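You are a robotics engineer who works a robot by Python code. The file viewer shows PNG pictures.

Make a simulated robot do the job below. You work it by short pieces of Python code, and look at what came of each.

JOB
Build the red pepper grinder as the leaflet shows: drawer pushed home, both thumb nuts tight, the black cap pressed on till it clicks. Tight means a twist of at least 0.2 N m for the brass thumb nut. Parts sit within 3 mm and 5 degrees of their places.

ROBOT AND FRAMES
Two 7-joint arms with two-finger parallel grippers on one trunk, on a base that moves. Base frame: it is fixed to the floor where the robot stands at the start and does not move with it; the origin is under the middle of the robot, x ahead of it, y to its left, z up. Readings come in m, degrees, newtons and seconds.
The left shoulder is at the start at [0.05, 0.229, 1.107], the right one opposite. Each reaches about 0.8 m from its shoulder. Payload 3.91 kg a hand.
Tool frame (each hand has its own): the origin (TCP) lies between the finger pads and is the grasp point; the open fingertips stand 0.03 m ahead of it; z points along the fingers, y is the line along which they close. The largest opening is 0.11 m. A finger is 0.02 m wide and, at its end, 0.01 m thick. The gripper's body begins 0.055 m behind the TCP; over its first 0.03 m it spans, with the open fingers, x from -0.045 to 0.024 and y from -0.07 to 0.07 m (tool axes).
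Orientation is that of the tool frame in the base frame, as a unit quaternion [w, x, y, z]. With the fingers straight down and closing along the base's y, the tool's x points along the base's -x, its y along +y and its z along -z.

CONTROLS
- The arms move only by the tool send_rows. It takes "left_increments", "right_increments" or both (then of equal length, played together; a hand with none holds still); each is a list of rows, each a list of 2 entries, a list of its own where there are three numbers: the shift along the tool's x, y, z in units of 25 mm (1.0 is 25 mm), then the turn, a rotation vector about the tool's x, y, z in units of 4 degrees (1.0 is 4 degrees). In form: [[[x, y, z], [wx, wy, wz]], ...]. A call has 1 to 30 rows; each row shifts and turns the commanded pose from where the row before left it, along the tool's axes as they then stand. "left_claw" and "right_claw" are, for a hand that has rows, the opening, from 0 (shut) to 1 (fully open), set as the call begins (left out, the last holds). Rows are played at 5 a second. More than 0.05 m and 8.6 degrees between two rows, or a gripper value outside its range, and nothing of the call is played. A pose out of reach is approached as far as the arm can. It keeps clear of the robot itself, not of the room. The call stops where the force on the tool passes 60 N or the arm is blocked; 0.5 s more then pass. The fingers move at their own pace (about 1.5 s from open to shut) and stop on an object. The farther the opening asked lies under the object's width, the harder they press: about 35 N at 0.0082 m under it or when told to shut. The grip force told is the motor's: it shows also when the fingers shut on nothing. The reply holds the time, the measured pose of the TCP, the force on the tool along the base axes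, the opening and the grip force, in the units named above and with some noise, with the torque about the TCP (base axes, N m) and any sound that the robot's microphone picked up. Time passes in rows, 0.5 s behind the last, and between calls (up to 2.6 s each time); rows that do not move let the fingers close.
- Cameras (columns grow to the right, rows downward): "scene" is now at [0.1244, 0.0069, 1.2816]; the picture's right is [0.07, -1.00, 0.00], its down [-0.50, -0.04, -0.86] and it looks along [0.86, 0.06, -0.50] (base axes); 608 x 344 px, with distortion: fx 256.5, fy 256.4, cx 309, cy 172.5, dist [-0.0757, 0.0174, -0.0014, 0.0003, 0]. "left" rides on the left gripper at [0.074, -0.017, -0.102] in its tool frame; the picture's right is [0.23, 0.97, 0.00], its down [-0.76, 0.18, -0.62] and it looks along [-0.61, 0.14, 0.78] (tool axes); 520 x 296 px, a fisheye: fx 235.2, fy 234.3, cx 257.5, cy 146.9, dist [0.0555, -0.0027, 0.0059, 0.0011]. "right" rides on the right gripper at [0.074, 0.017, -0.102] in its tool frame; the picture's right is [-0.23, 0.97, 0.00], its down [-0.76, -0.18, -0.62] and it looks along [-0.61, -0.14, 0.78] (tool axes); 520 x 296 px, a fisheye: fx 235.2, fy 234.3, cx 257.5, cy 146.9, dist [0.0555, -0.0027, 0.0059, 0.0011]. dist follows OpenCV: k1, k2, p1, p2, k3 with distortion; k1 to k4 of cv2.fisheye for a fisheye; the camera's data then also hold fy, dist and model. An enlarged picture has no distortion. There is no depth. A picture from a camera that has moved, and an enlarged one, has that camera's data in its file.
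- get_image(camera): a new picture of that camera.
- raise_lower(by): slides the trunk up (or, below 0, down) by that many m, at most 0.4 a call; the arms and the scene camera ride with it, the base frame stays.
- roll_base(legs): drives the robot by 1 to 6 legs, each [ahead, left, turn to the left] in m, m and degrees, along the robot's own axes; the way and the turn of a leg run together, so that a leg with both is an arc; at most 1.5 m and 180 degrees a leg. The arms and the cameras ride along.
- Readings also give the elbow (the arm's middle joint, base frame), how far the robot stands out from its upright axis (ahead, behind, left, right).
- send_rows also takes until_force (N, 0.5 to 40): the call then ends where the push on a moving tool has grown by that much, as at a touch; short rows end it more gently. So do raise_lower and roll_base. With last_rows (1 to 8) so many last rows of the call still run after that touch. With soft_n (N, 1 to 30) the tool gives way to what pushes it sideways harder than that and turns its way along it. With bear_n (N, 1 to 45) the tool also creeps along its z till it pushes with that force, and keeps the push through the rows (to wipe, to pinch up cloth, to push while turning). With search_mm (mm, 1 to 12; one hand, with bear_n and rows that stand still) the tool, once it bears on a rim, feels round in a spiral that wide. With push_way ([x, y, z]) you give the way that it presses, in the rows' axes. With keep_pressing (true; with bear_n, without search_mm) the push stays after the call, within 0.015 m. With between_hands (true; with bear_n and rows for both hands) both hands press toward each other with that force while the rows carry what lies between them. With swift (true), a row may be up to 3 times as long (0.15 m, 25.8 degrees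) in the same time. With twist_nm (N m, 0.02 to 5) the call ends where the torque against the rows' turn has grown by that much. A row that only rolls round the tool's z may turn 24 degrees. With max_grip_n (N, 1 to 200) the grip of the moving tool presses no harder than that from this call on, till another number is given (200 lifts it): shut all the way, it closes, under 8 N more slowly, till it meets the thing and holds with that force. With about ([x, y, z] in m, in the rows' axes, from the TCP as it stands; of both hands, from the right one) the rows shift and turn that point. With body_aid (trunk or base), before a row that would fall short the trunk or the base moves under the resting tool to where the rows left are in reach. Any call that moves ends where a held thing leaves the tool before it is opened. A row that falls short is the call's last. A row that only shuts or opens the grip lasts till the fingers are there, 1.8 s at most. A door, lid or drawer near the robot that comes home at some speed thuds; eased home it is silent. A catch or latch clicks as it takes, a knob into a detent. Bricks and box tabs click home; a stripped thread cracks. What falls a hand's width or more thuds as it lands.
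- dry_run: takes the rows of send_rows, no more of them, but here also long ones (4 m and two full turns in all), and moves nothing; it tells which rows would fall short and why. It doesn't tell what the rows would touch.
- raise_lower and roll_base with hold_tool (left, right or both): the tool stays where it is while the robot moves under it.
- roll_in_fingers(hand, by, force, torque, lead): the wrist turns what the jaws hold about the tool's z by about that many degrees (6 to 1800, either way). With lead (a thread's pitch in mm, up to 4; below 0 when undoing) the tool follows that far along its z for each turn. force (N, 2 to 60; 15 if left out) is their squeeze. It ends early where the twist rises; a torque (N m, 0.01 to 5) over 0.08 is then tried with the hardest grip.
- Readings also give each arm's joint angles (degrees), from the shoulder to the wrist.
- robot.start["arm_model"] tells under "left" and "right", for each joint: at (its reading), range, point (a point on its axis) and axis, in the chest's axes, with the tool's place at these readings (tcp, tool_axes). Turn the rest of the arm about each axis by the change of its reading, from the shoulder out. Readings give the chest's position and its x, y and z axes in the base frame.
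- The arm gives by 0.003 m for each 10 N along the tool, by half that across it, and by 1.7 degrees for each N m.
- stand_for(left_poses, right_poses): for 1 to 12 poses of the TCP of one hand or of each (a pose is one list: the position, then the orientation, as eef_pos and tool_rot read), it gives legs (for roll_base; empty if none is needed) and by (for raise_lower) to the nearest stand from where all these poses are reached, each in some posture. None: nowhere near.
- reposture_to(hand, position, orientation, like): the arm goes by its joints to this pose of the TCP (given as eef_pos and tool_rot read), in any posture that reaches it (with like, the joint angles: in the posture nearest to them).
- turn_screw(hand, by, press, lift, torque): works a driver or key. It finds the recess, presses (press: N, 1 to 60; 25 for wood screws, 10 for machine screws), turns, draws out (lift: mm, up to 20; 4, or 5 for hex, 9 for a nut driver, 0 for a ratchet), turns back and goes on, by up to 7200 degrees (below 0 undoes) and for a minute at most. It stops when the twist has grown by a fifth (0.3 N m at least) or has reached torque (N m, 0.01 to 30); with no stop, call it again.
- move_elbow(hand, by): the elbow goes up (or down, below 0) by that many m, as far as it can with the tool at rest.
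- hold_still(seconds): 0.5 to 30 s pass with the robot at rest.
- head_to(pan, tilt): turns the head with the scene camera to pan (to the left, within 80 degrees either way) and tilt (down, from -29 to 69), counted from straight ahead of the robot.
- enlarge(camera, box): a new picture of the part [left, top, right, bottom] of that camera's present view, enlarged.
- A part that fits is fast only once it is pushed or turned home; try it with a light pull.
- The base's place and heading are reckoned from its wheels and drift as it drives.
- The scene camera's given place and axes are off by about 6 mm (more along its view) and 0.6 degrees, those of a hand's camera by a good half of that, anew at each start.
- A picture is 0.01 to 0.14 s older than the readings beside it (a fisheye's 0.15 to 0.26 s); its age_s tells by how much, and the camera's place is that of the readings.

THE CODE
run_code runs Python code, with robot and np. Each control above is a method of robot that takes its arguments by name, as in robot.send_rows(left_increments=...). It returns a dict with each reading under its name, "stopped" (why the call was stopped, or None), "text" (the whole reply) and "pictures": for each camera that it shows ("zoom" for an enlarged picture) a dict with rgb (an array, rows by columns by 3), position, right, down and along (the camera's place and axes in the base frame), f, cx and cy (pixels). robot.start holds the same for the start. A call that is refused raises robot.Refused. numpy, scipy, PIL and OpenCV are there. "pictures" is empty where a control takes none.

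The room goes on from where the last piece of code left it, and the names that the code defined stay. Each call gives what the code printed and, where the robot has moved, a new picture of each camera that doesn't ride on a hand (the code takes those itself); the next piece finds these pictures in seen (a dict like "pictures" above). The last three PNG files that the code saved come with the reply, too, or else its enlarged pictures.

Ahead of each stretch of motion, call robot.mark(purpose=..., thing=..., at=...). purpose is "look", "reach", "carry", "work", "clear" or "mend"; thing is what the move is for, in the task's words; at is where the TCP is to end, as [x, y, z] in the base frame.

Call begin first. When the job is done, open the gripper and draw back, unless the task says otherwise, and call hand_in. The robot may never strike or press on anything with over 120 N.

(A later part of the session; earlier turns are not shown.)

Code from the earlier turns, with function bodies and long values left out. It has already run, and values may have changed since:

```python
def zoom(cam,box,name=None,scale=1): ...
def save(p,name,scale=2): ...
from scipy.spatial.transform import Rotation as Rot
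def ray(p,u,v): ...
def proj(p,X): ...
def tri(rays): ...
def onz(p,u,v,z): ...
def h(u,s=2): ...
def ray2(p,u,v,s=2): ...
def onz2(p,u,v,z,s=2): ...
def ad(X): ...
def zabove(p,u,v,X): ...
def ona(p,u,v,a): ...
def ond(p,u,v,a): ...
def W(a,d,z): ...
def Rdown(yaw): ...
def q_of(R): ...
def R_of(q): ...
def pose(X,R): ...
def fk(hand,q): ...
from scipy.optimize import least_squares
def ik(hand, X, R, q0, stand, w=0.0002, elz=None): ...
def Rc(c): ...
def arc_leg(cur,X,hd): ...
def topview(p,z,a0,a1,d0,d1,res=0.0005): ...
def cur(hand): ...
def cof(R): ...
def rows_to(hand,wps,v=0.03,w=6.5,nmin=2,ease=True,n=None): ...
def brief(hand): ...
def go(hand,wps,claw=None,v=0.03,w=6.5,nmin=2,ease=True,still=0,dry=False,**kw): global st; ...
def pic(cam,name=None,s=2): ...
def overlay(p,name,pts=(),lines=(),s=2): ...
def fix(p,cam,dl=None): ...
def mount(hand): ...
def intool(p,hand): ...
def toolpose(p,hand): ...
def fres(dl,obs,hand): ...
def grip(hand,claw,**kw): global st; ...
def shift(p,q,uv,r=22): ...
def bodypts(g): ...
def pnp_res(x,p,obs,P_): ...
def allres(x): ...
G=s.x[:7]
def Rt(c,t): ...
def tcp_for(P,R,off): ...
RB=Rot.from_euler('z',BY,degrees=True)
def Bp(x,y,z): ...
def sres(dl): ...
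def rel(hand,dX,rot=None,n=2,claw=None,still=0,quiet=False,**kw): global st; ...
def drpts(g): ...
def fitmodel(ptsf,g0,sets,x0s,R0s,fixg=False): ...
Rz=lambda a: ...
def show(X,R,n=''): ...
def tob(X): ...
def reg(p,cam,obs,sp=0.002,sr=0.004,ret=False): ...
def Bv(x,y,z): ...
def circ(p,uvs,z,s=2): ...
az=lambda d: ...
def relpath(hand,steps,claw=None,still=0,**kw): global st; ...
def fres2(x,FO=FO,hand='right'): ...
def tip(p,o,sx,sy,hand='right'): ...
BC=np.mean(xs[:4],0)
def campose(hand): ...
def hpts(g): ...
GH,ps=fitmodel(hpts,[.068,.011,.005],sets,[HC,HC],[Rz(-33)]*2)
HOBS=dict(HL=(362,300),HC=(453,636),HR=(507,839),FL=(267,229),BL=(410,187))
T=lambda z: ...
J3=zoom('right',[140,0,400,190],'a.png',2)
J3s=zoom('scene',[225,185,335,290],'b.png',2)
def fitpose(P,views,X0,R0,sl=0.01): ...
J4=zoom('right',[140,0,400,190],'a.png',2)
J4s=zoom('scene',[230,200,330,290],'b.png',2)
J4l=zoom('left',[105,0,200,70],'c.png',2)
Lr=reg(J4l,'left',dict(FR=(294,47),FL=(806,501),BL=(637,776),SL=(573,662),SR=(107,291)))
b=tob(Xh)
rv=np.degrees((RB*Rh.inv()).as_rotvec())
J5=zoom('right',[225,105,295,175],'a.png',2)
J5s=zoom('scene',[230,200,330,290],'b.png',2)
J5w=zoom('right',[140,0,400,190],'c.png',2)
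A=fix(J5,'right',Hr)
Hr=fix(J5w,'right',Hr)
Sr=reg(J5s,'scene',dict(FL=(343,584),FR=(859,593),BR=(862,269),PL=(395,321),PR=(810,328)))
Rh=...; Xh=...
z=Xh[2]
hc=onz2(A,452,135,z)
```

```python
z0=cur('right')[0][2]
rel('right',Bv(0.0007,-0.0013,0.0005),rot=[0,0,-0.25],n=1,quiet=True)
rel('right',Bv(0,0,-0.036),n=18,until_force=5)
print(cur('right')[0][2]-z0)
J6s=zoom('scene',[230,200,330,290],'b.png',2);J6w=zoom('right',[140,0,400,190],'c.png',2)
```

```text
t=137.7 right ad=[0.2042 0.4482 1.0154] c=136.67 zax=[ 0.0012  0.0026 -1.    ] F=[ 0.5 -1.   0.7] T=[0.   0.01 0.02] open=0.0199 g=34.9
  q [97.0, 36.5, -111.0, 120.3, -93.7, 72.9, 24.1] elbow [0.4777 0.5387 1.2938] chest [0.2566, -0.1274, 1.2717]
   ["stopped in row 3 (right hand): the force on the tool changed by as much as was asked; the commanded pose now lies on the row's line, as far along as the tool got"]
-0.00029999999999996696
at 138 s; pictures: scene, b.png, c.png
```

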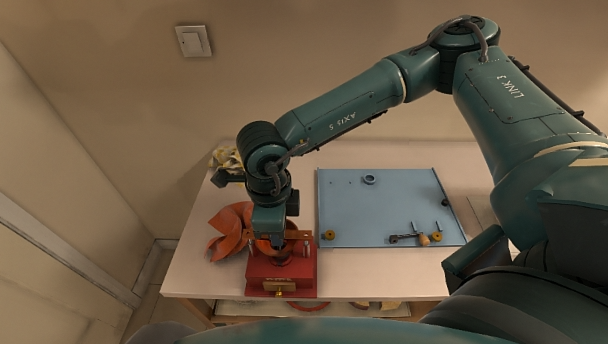

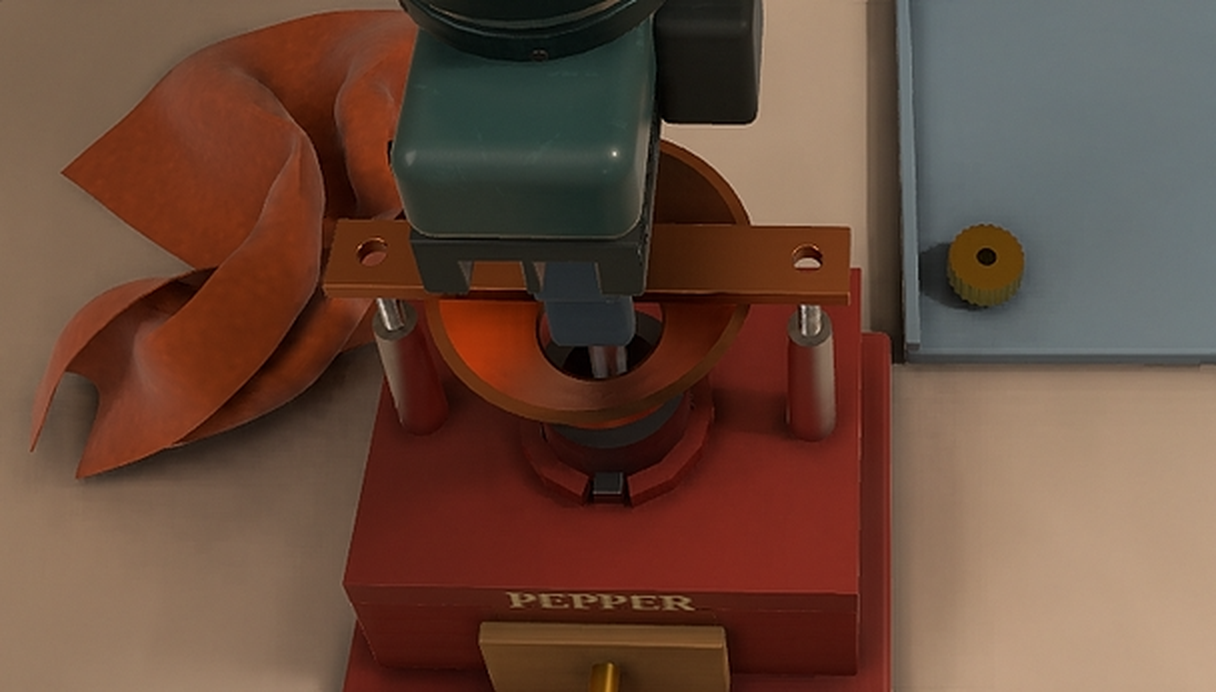

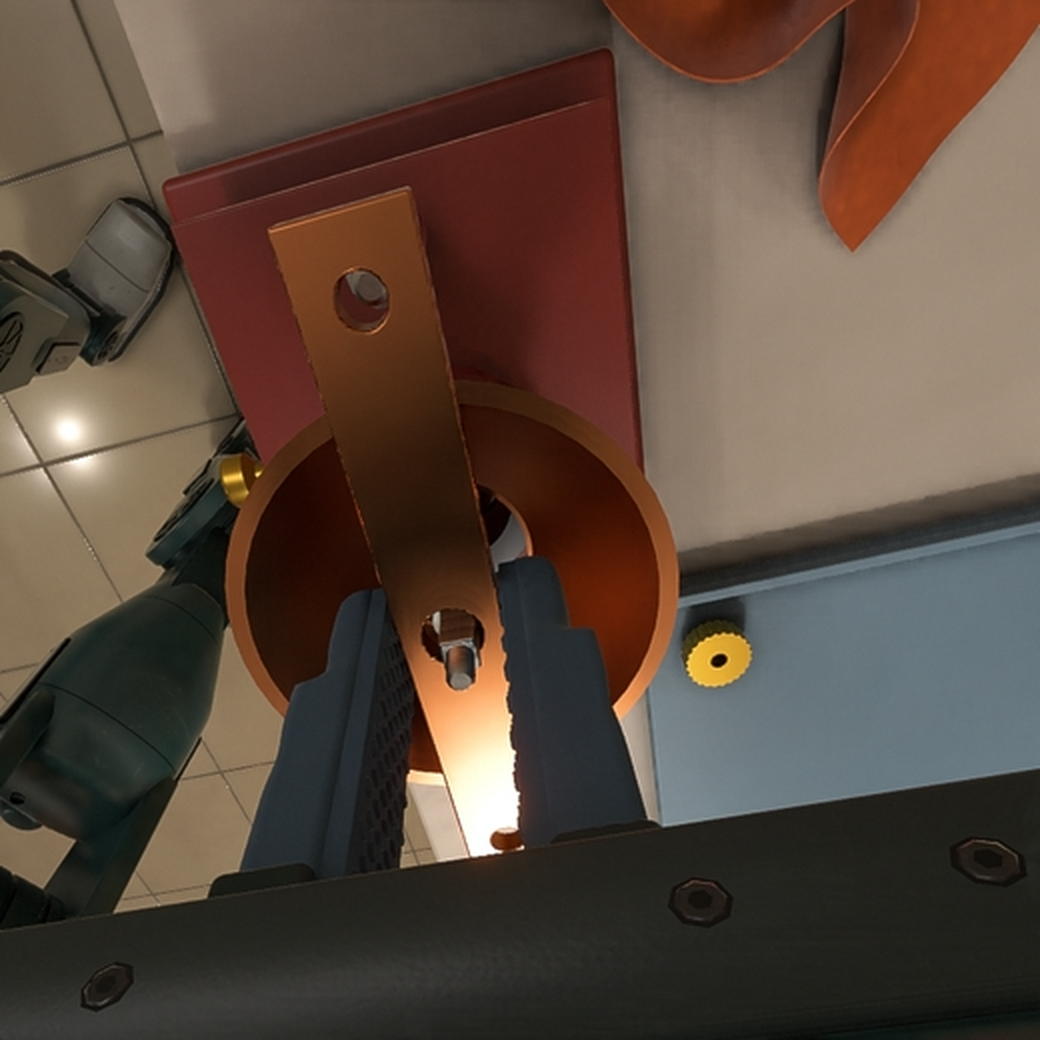

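```python
rel('right',Bv(0.0,0.0010,0.0006),n=1)
J7=zoom('right',[225,105,295,175],'a.png',2);J7w=zoom('right',[140,0,400,190],'b.png',2)
```

```text
t=138.2 right ad=[0.204  0.4497 1.0166] c=136.67 zax=[ 0.0019  0.0007 -1.    ] F=[-0.1 -0.1 -0.8] T=[ 0.01 -0.01  0.02] open=0.0199 g=35.3
  q [97.0, 36.6, -110.9, 120.2, -93.5, 73.0, 23.8] elbow [0.4777 0.5387 1.2938] chest [0.2567, -0.1272, 1.2718]
at 138 s; pictures: scene, a.png, b.png
```

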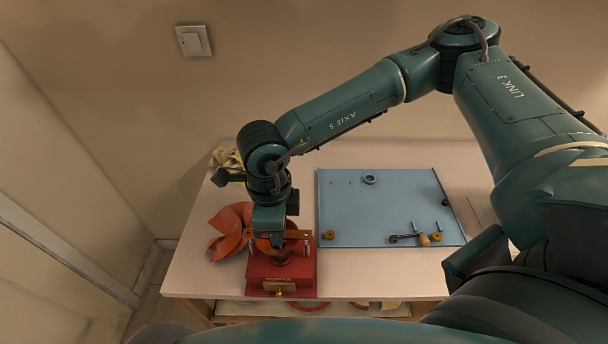

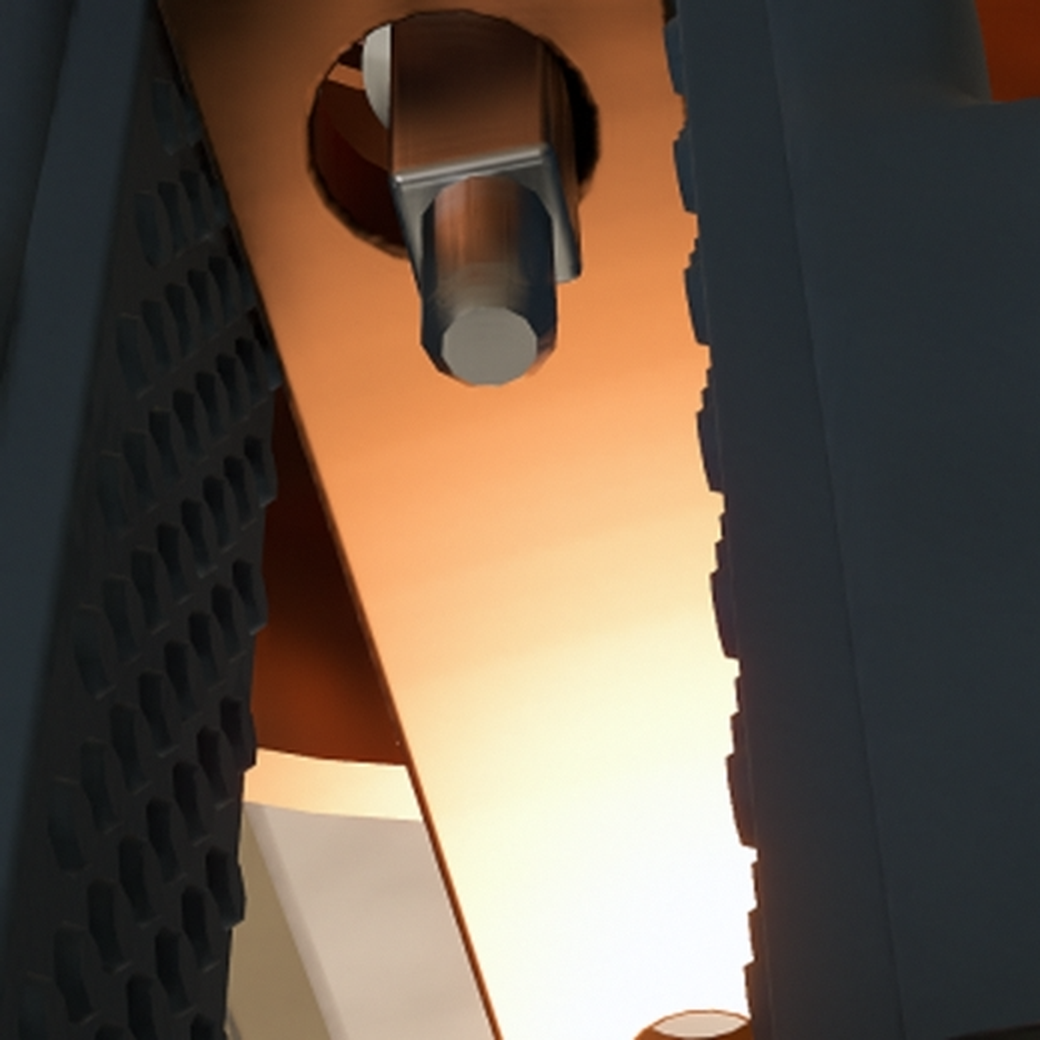

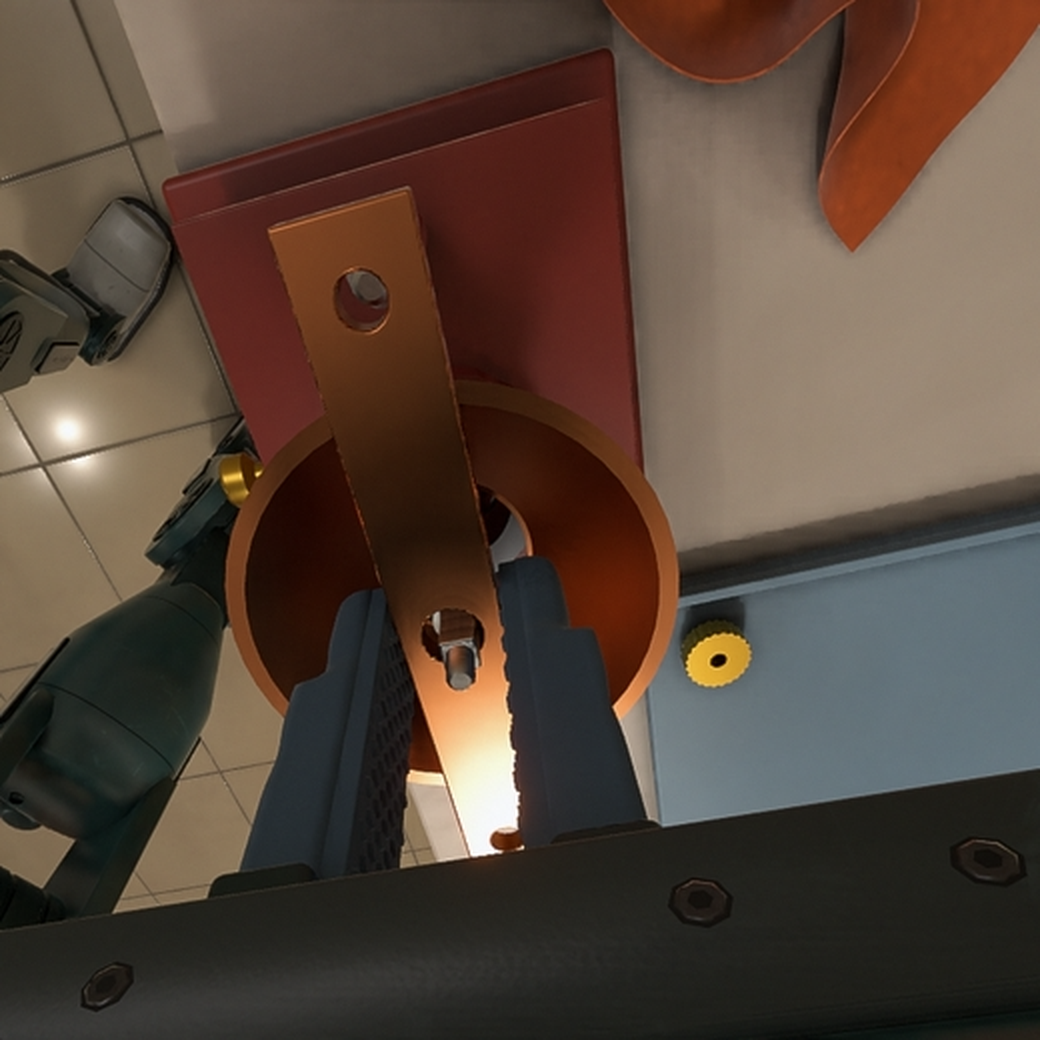

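```python
J8=zoom('right',[225,105,295,175],'a.png',1);print(J8['age_s'],shift(J7,J8,(489,346)))
J8s=zoom('scene',[230,200,330,290]);print(shift(J6s,J8s,(807,257)),shift(J6s,J8s,(985,260)),J8s['f'])
r=robot.get_image(camera='right');print(r['text'],r['taken'])
```

```text
0.239 (array([0., 0.]), 1.0)
(array([ 0.5, -3.5]), 0.94) (array([0., 0.]), 0.99) 953.4
taken
at 138 s; pictures: a.png
```

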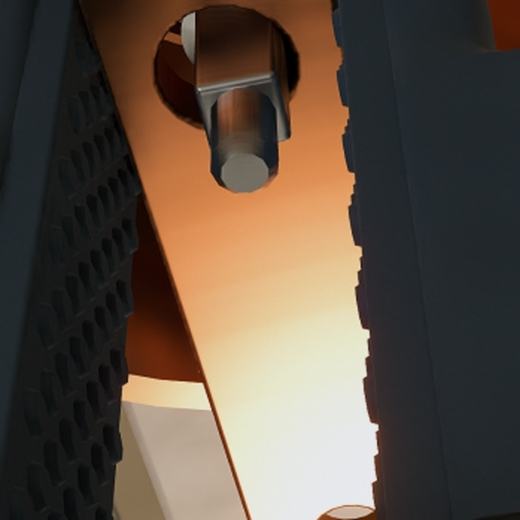

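```python
z0=cur('right')[0][2]
rel('right',Bv(0,0.0002,-0.036),n=18,until_force=5)
print(cur('right')[0][2]-z0)
J6s=zoom('scene',[230,200,330,290],'b.png',2);J6w=zoom('right',[140,0,400,190],'c.png',2)
```

```text
t=142.1 right ad=[0.2045 0.4497 0.9873] c=136.67 zax=[ 0.0019  0.0007 -1.    ] F=[0.2 0.6 0.7] T=[ 0.02  0.01 -0.01] open=0.0199 g=35.1
  q [93.6, 35.9, -112.8, 118.8, -97.7, 70.8, 24.4] elbow [0.4736 0.5418 1.281 ] chest [0.2566, -0.1274, 1.2718]
   ["stopped in row 17 (right hand): the force on the tool changed by as much as was asked; the commanded pose now lies on the row's line, as far along as the tool got"]
-0.029299999999999993
at 142 s; pictures: scene, b.png, c.png
```

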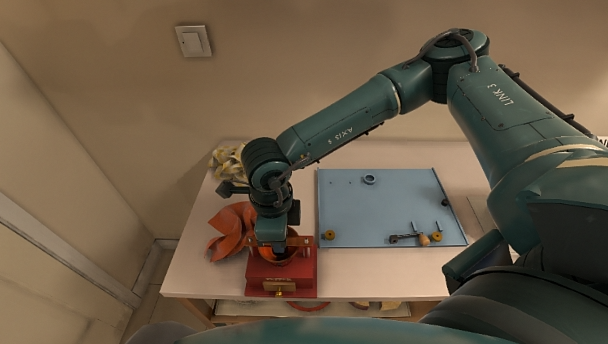

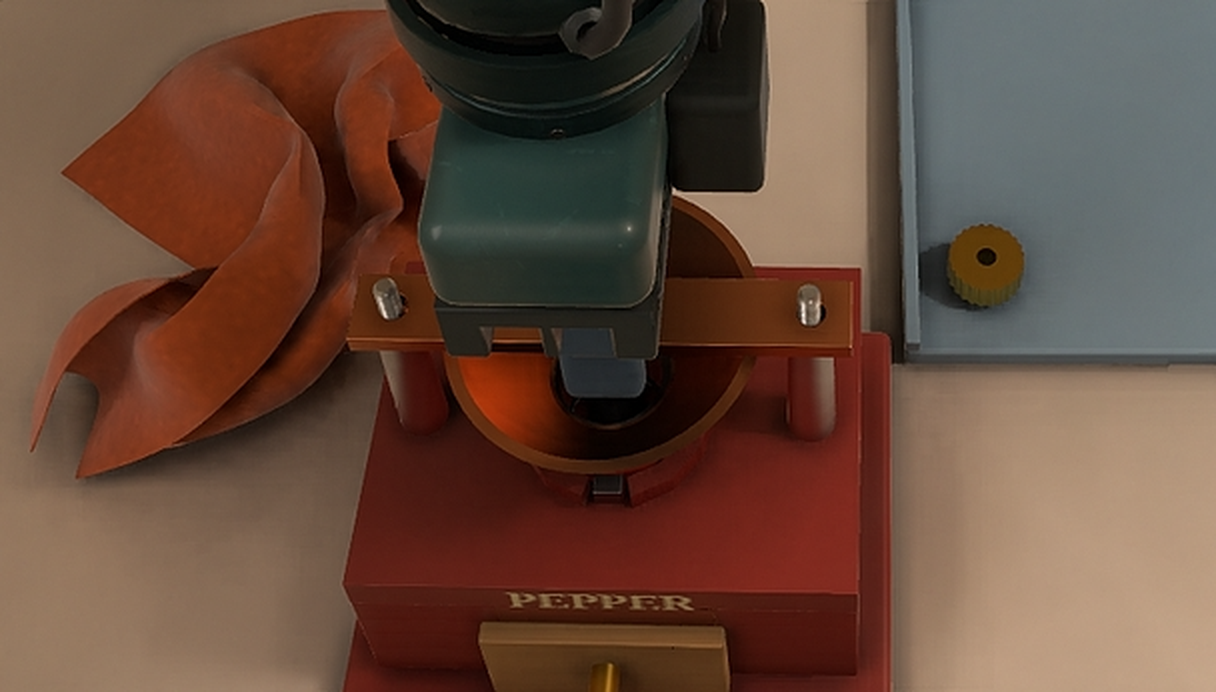

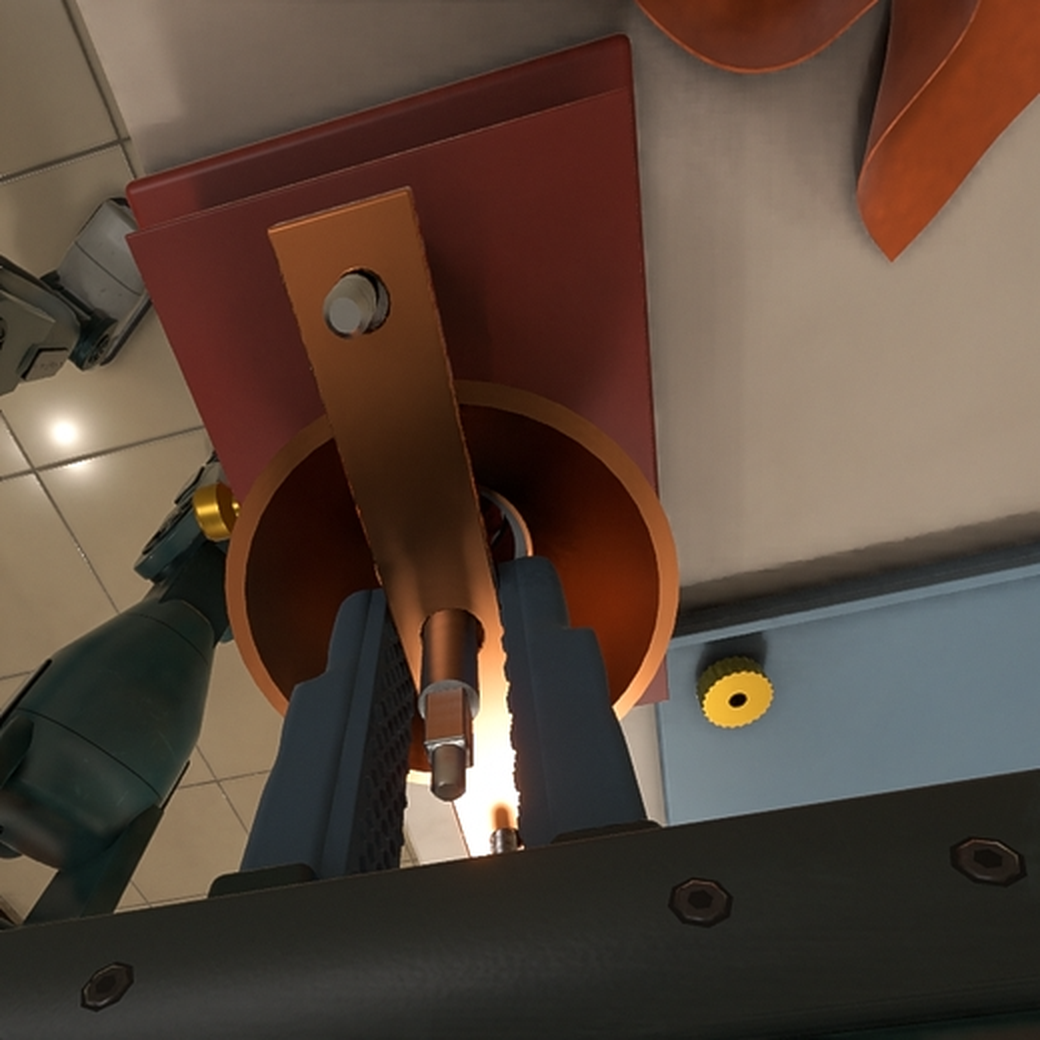

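```python
Hr=reg(J6w,'right',dict(FL=(125,236),BL=(630,85),BR=(669,701),SL=(342,314)))
SREF2=dict(FL=(343,584),FR=(859,593),BR=(862,269),SL=(384,286),SR=(809,291))
Sr=reg(J6s,'scene',SREF2)
Xh,Rh=fitpose(hpts(GH),[(Hr,{k:v for k,v in HOBS.items()}),(Sr,dict(FR=(853,346),BR=(854,281),BL=(359,274),FL=(347,338)))],Bp(0,0,.06),RB)
N1,e=tri([ray2(Hr,737,701),ray2(Sr,987,257)]);print(ad(N1),e)
print(circ(Hr,[(701,705),(774,694),(742,672),(732,728)],N1[2]))
Ns=zoom('scene',[315,222,345,246],'a.png',2)
```

```text
reg right [ 0.0008 -0.0001  0.0018 -0.005  -0.0042 -0.0014] 1.1
reg scene [ 0.0002 -0.0005 -0.0014 -0.0002  0.0006  0.0021] 0.9
in body [0.0006 0.0011 0.0581] rot [-0.24  0.2  -0.02] res 2.3
[0.3174 0.5285 0.8611] [0.49, 0.49]
(array([0.587 , 0.1866, 0.8611]), np.float64(0.026036778824612607))
at 142 s; pictures: a.png
```

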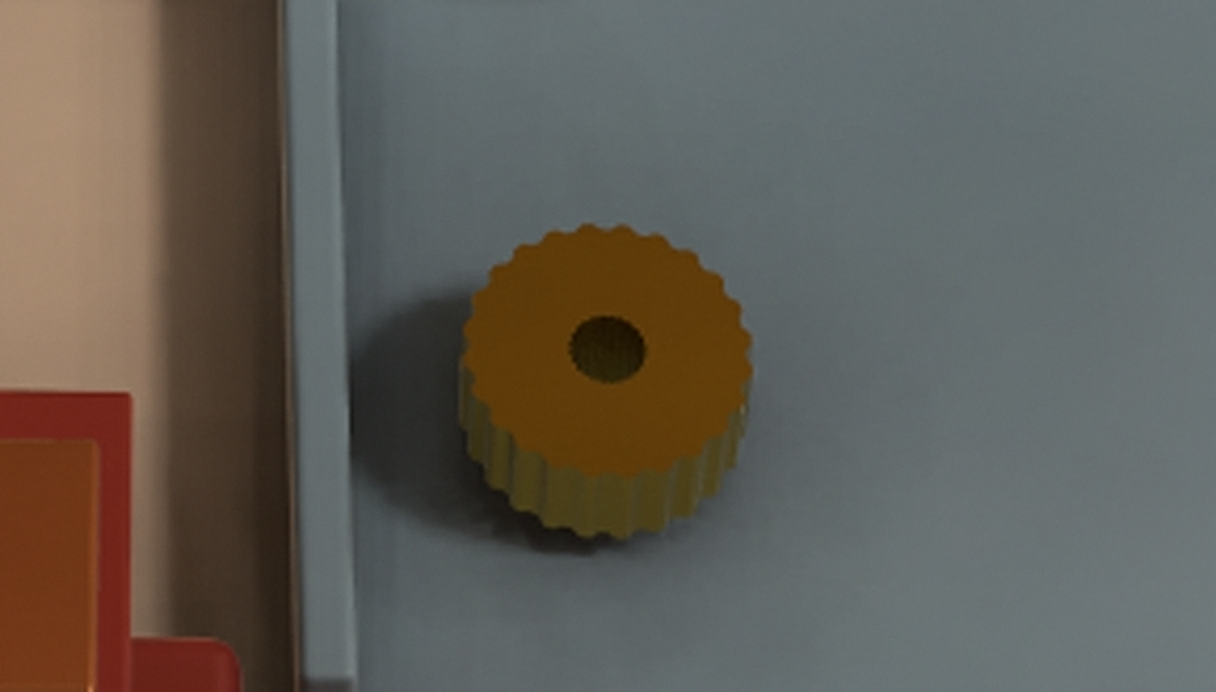

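```python
X,R=cur('right')
robot.mark(purpose='clear',thing='hopper',at=(X+[0,0,0.07]).tolist())
grip('right',0.33)
N1=W(0.3172,0.5284,0.862)
robot.mark(purpose='reach',thing='brass thumb nut',at=(N1+[0,0,0.0205]).tolist())
go('right',[(X+[0,0,0.045],R),(X+W(0.02,0.003,0.068),R),(N1+W(-0.012,-0.01,0.15),Rc(136.8)),(N1+[0,0,0.10],Rc(136.8)),(N1+[0,0,0.05],Rc(136.8))],claw=0.38,v=0.025,still=1)
K1=zoom('right',[205,60,305,170],'a.png',2);K1s=zoom('scene',[300,195,360,250],'b.png',2);B7s=zoom('scene',[230,200,330,290],'c.png',2)
```

```text
t=142.6 right ad=[0.2045 0.4497 0.9872] c=136.67 zax=[ 0.0019  0.0007 -1.    ] F=[ 0.7 -1.1  0.4] T=[-0.02 -0.02  0.03] open=0.0369 g=0.0
  q [93.6, 35.9, -112.8, 118.8, -97.7, 70.8, 24.4] elbow [0.4736 0.5418 1.281 ] chest [0.2566, -0.1273, 1.2718]
t=145.9 right ad=[0.3155 0.5288 0.9133] c=137.18 zax=[ 0.0019  0.0007 -1.    ] F=[-0.7  0.6 -0.1] T=[-0.02 -0.01  0.  ] open=0.0415 g=0.0
  q [87.7, 55.6, -120.4, 113.3, -105.3, 61.3, 2.4] elbow [0.5776 0.5144 1.2519] chest [0.2569, -0.1276, 1.2695]
at 146 s; pictures: scene, a.png, b.png, c.png
```

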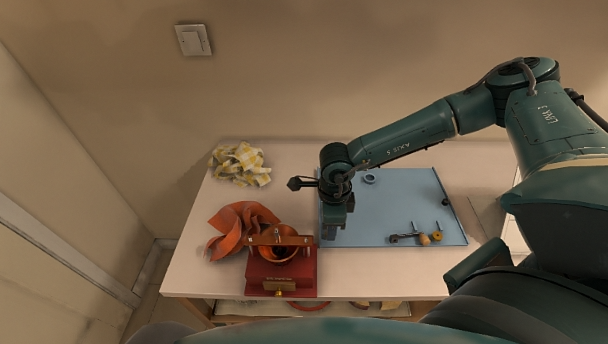

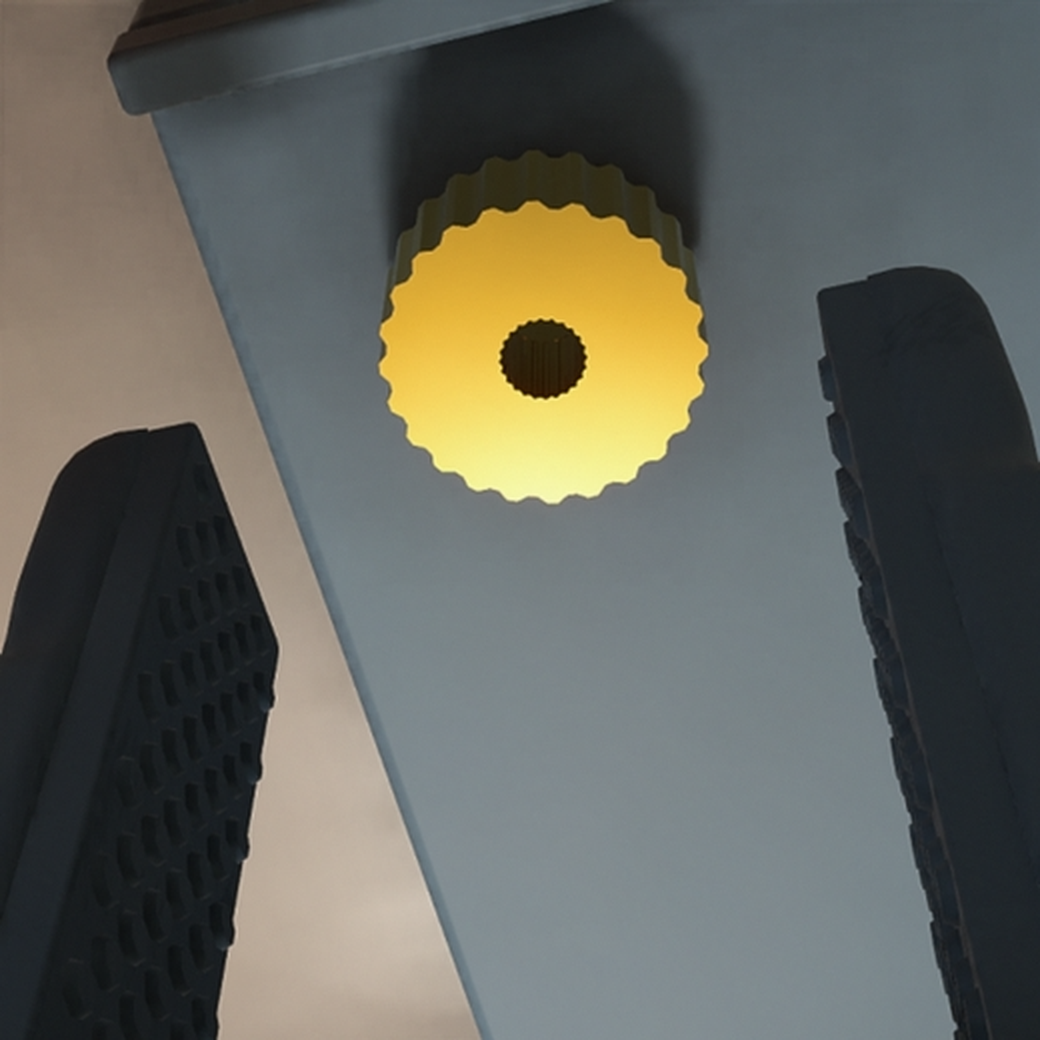

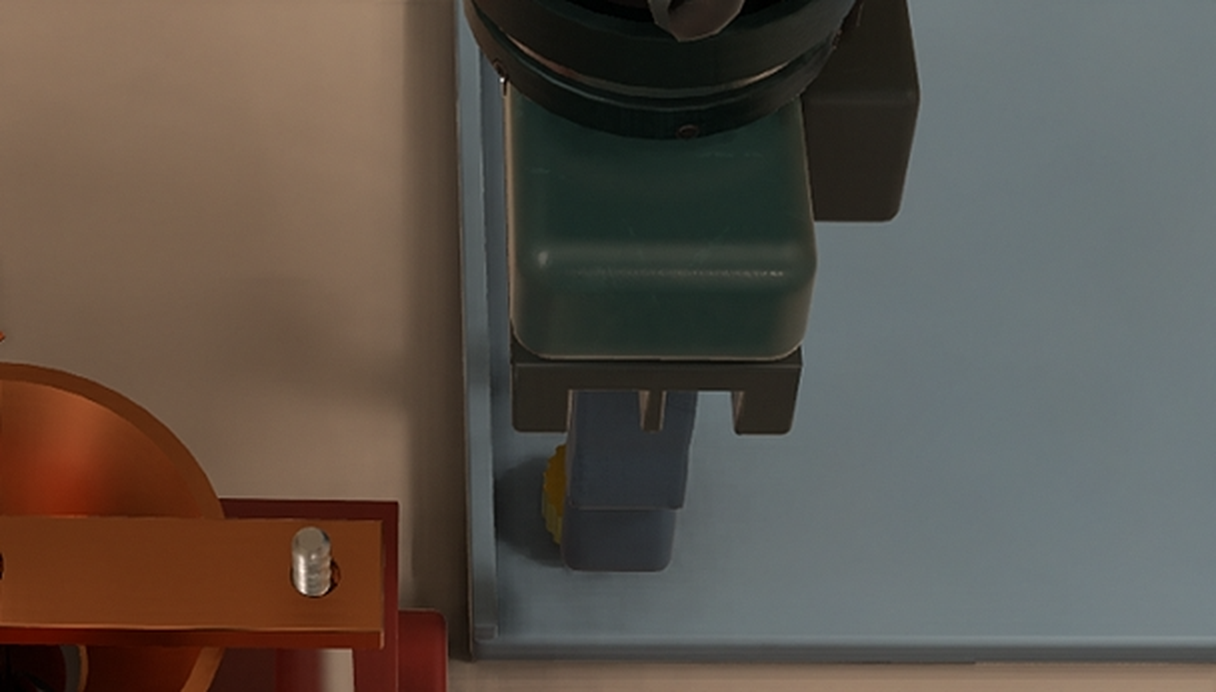

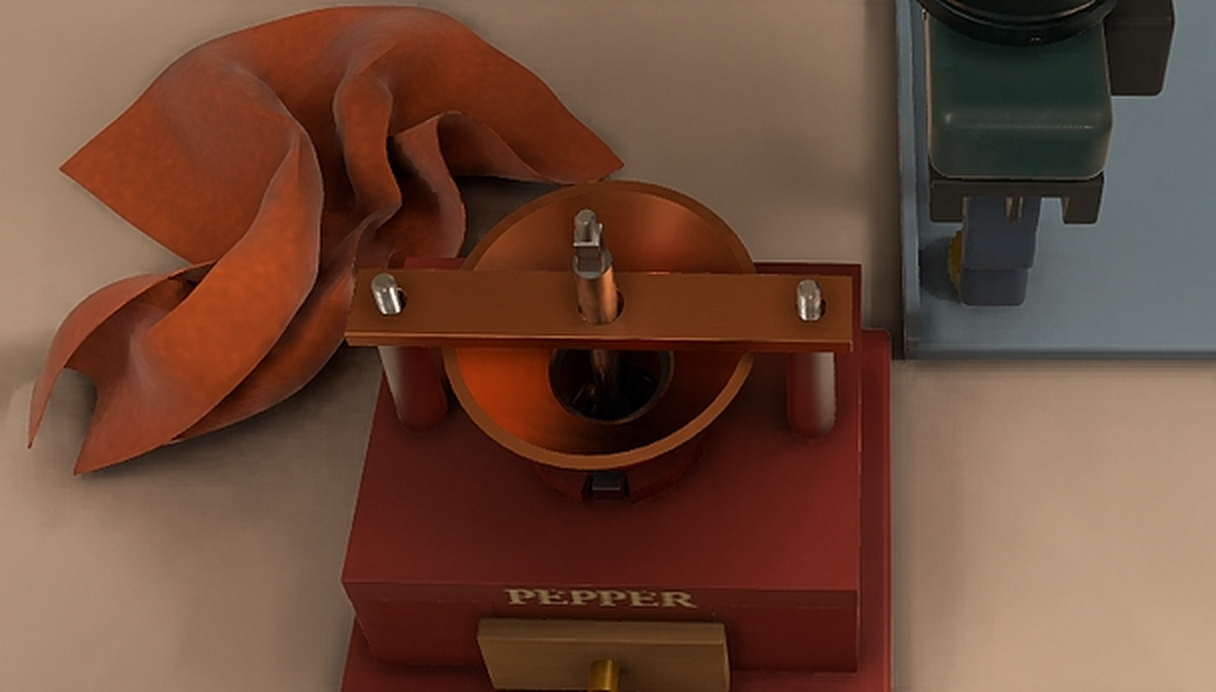

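```python
A=fix(K1,'right');Xc,Rcam=toolpose(K1,'right');show(Xc,Rcam)
for z in (0.860,0.862,0.864):
    c_,d_=circ(A,[(379,335),(709,348),(535,200),(553,504),(380,375)],z);print(ad(c_),d_,Rcam.inv().apply(c_-Xc))
c_,d_=circ(A,[(379,335),(709,348),(535,200),(553,504),(380,375)],0.862)
t_=onz2(A,535,200,0.862);print('height',0.862-zabove(A,535,149,t_)[2])
S=fix(Ns,'scene');print(circ(S,[(462,330),(753,370),(625,224),(590,478),(462,362)],0.862))
dX=c_+[0,0,0.0205]-Xc;print(ad(dX))
relpath('right',[(dX*[1,1,.4],2),(dX*[0,0,.6],3)],still=1)
K2=zoom('right',[205,70,305,180],'a.png',2)
```

```text
[0.3167 0.5284 0.912 ] yaw 137.05 up [ 0.0012 -0.0005 -1.    ]
[0.3182 0.5289 0.86  ] 0.02616570776374915 [-0.0014  0.0005  0.052 ]
[0.3173 0.5291 0.862 ] 0.02582621104520372 [-0.0005  0.0007  0.05  ]
[0.3163 0.5294 0.864 ] 0.025486714326714968 [0.0005 0.001  0.048 ]
height 0.010211985513621458
(array([0.5874, 0.1868, 0.862 ]), np.float64(0.025982380491293932))
[ 0.0005  0.0007 -0.0295]
t=147.3 right ad=[0.3175 0.5301 0.8835] c=137.18 zax=[ 0.0012  0.0026 -1.    ] F=[ 0.3 -0.5 -0.6] T=[-0.   -0.01  0.01] open=0.0415 g=0.0
  q [83.8, 53.7, -121.0, 109.9, -107.8, 58.1, 2.7] elbow [0.5691 0.5179 1.2368] chest [0.2569, -0.1276, 1.2696]
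at 147 s; pictures: scene, a.png
```

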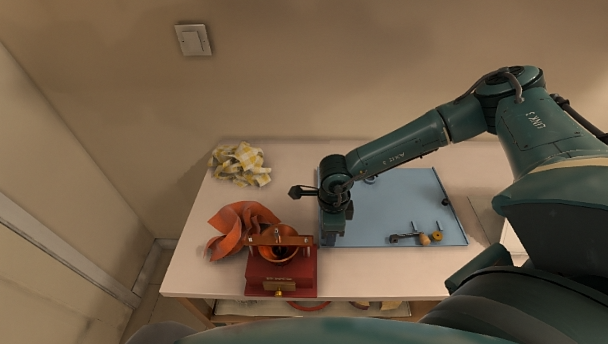

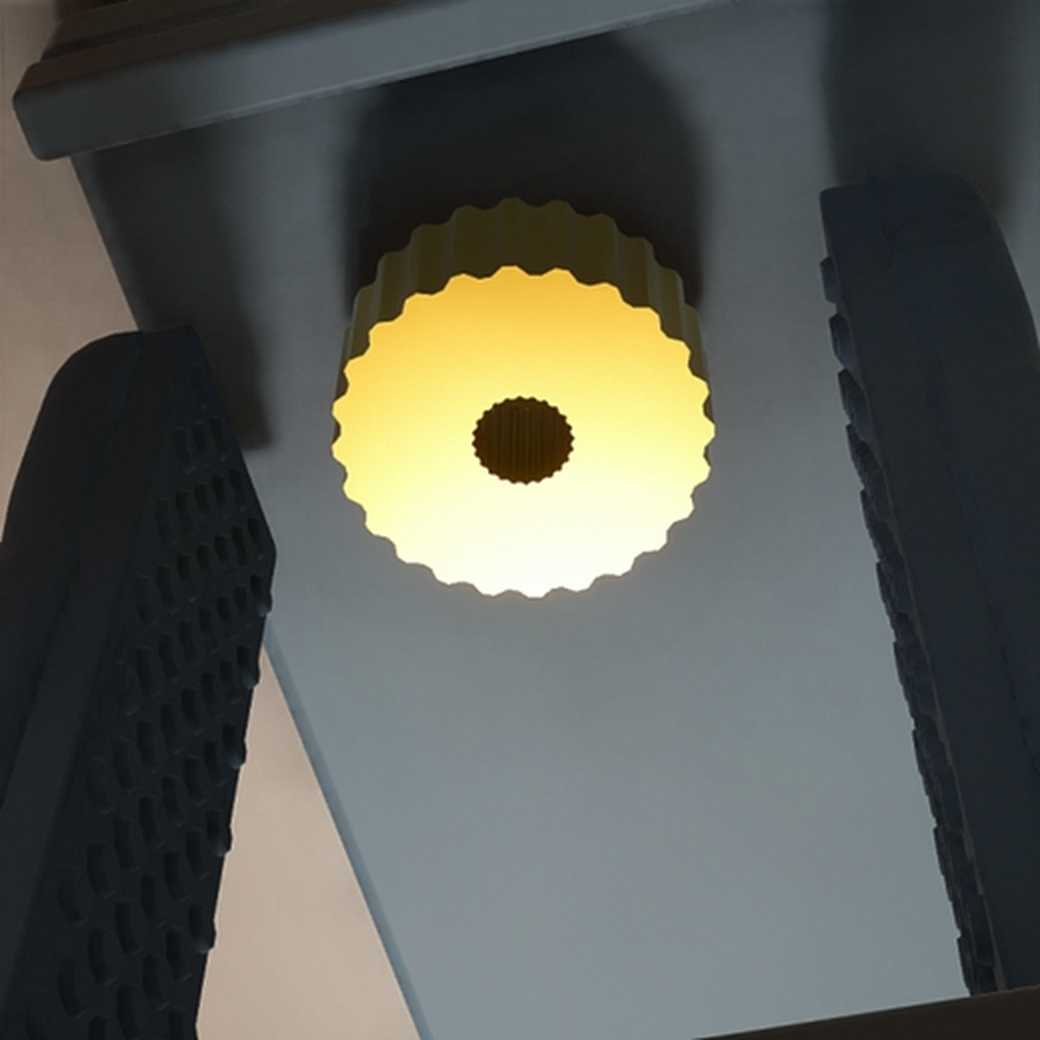

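```python
from scipy.optimize import brentq
def disc_in_tool(p,uvs,dia,hand='right'):
    q=fix(intool(p,hand),hand);z=brentq(lambda z:circ(q,uvs,z)[1]-dia,-0.03,0.15);return circ(q,uvs,z)[0]
nt=disc_in_tool(K2,[(332,412),(715,428),(512,266),(535,598),(332,455)],0.026);print(nt)
if abs(nt[0])>0.0007 or abs(nt[1])>0.0015:
    rel('right',cur('right')[1].apply([nt[0],nt[1],0]),n=1)
grip('right',0)
K3=zoom('right',[205,70,305,180],'c.png',2)
X,R=cur('right');SL=Bp(-G[1],0,G[2])
robot.mark(purpose='carry',thing='brass thumb nut',at=(SL+[0,0,0.032]).tolist())
go('right',[(X+W(0,0.003,0.08),R),(W(0.27,0.535,1.03),R),(SL+W(0.015,0.045,0.07),Rc(136.8)),(SL+[0,0,0.06],Rc(136.8)),(SL+[0,0,0.042],Rc(136.8))],v=0.025,still=1)
K4=zoom('right',[150,30,400,200],'a.png',2);K4s=zoom('scene',[230,200,330,290],'b.png',2)
```

```text
[-0.0005 -0.0007  0.0234]
t=148.1 right ad=[0.3175 0.5302 0.8833] c=137.18 zax=[ 0.0012  0.0026 -1.    ] F=[ 0.1 -0.6  0.1] T=[-0.02  0.02  0.  ] open=0.0239 g=35.2
  q [83.7, 53.7, -121.0, 109.9, -107.8, 58.1, 2.7] elbow [0.5673 0.5142 1.24  ] chest [0.2569, -0.1276, 1.2695]
t=151.7 right ad=[0.1454 0.4502 1.0214] c=136.72 zax=[-0.0056 -0.002  -1.    ] F=[-0.3  0.5  0.1] T=[ 0.01 -0.    0.  ] open=0.0239 g=34.7
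  q [96.5, 26.8, -108.1, 110.1, -89.7, 73.4, 23.3] elbow [0.423  0.5371 1.2966] chest [0.2569, -0.1276, 1.2696]
at 152 s; pictures: scene, c.png, a.png, b.png
```

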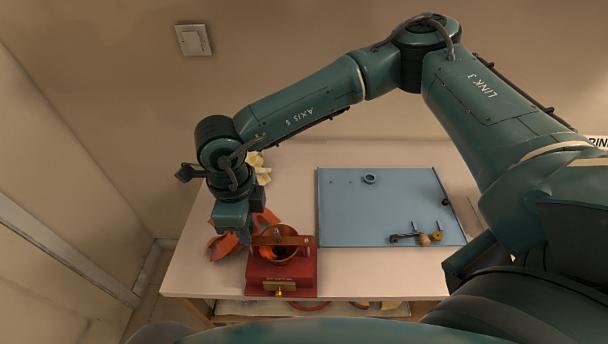

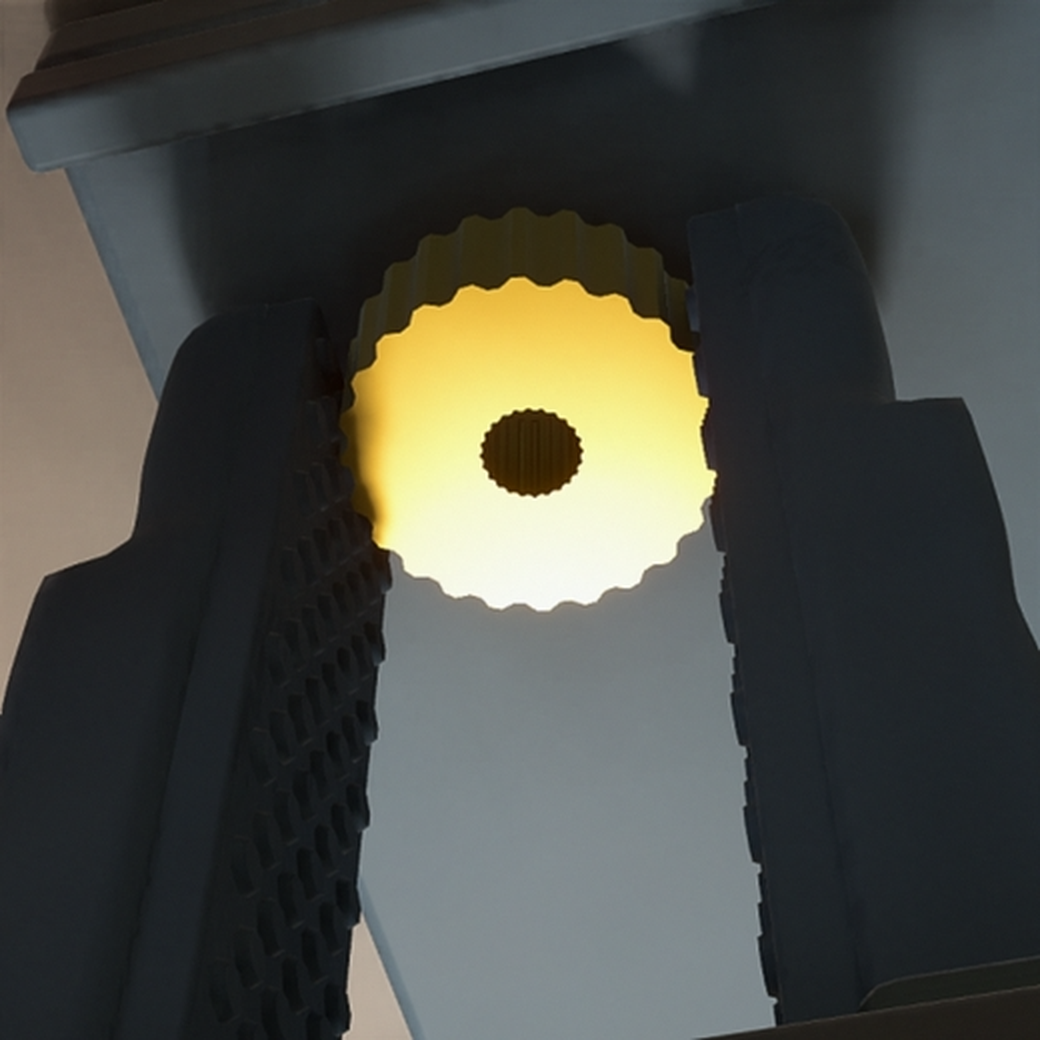

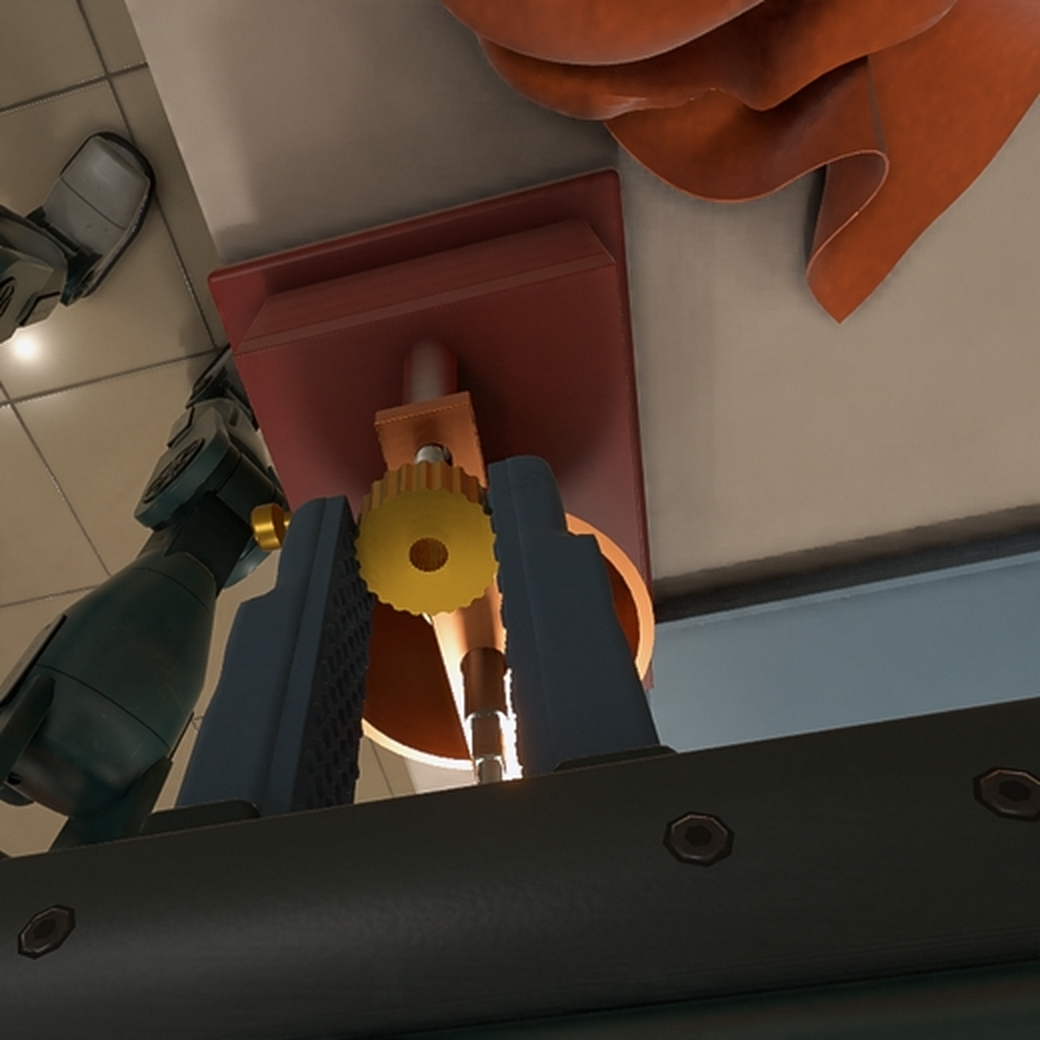

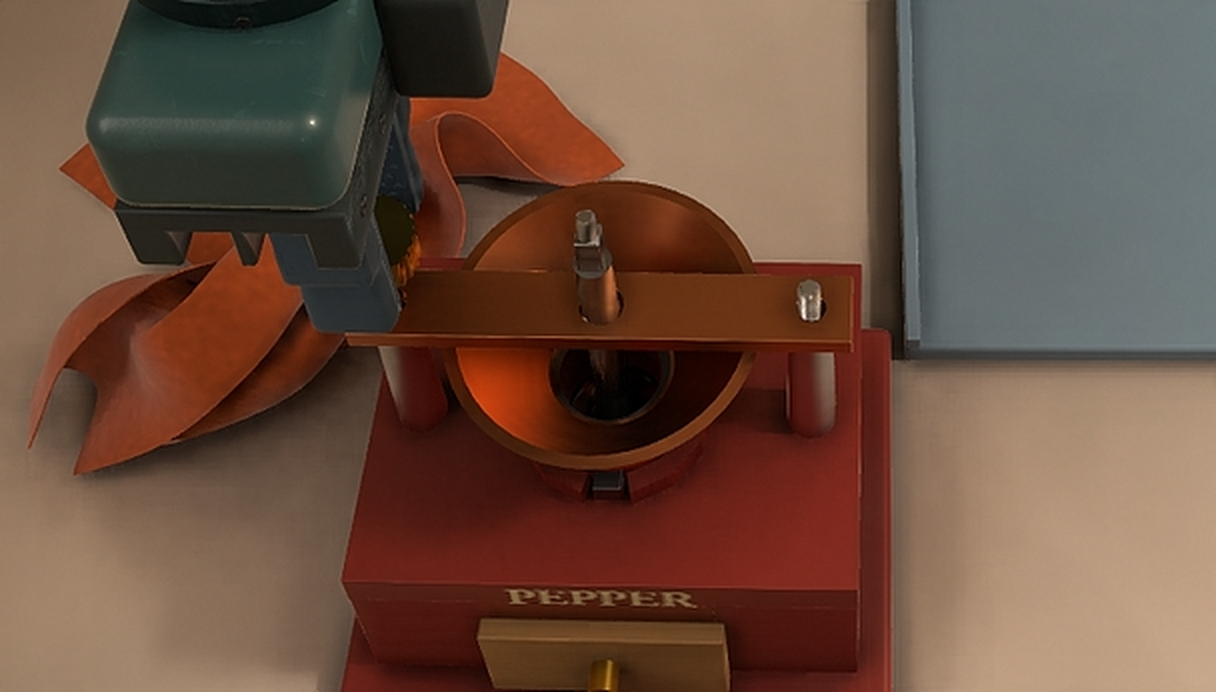

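```python
_bp=bodypts;HP={'h'+k:tuple(tob(Xh+Rh.apply(v))) for k,v in hpts(GH).items()}
def bodypts(g): return {**_bp(g),**HP,'BLb':(-g[0],.05,g[6])}
Hr=reg(K4,'right',dict(FL=(231,357),BL=(616,262),FLb=(270,296),BLb=(584,218),BR=(652,689)))
SREF3=dict(FL=(341,581),FR=(859,590),BR=(862,265),SR=(809,287))
Sr=reg(K4s,'scene',SREF3)
K4l=zoom('left',[125,10,195,70],'a.png',2);K4s2=zoom('scene',[235,222,275,255],'b.png',2)
for z in (0.090,0.092,0.094): print(z,tob(onz2(Hr,428,554,BC[2]+z)),tob(onz2(Sr,415,228,BC[2]+z))-[.0128,0,0])
print(tob(Hr['position']))
```

```text
reg right [ 0.0008  0.0033 -0.0021 -0.0035 -0.0008 -0.0043] 2.3
reg scene [ 0.0004 -0.0004 -0.0007 -0.0001  0.0004  0.0016] 0.4
0.09 [-0.0525 -0.0005  0.09  ] [-0.058  0.004  0.09 ]
0.092 [-0.0537 -0.0002  0.092 ] [-0.0574  0.0028  0.092 ]
0.094 [-0.0549  0.0001  0.094 ] [-0.0569  0.0015  0.094 ]
[-0.128   0.0187  0.22  ]
at 152 s; pictures: a.png, b.png
```

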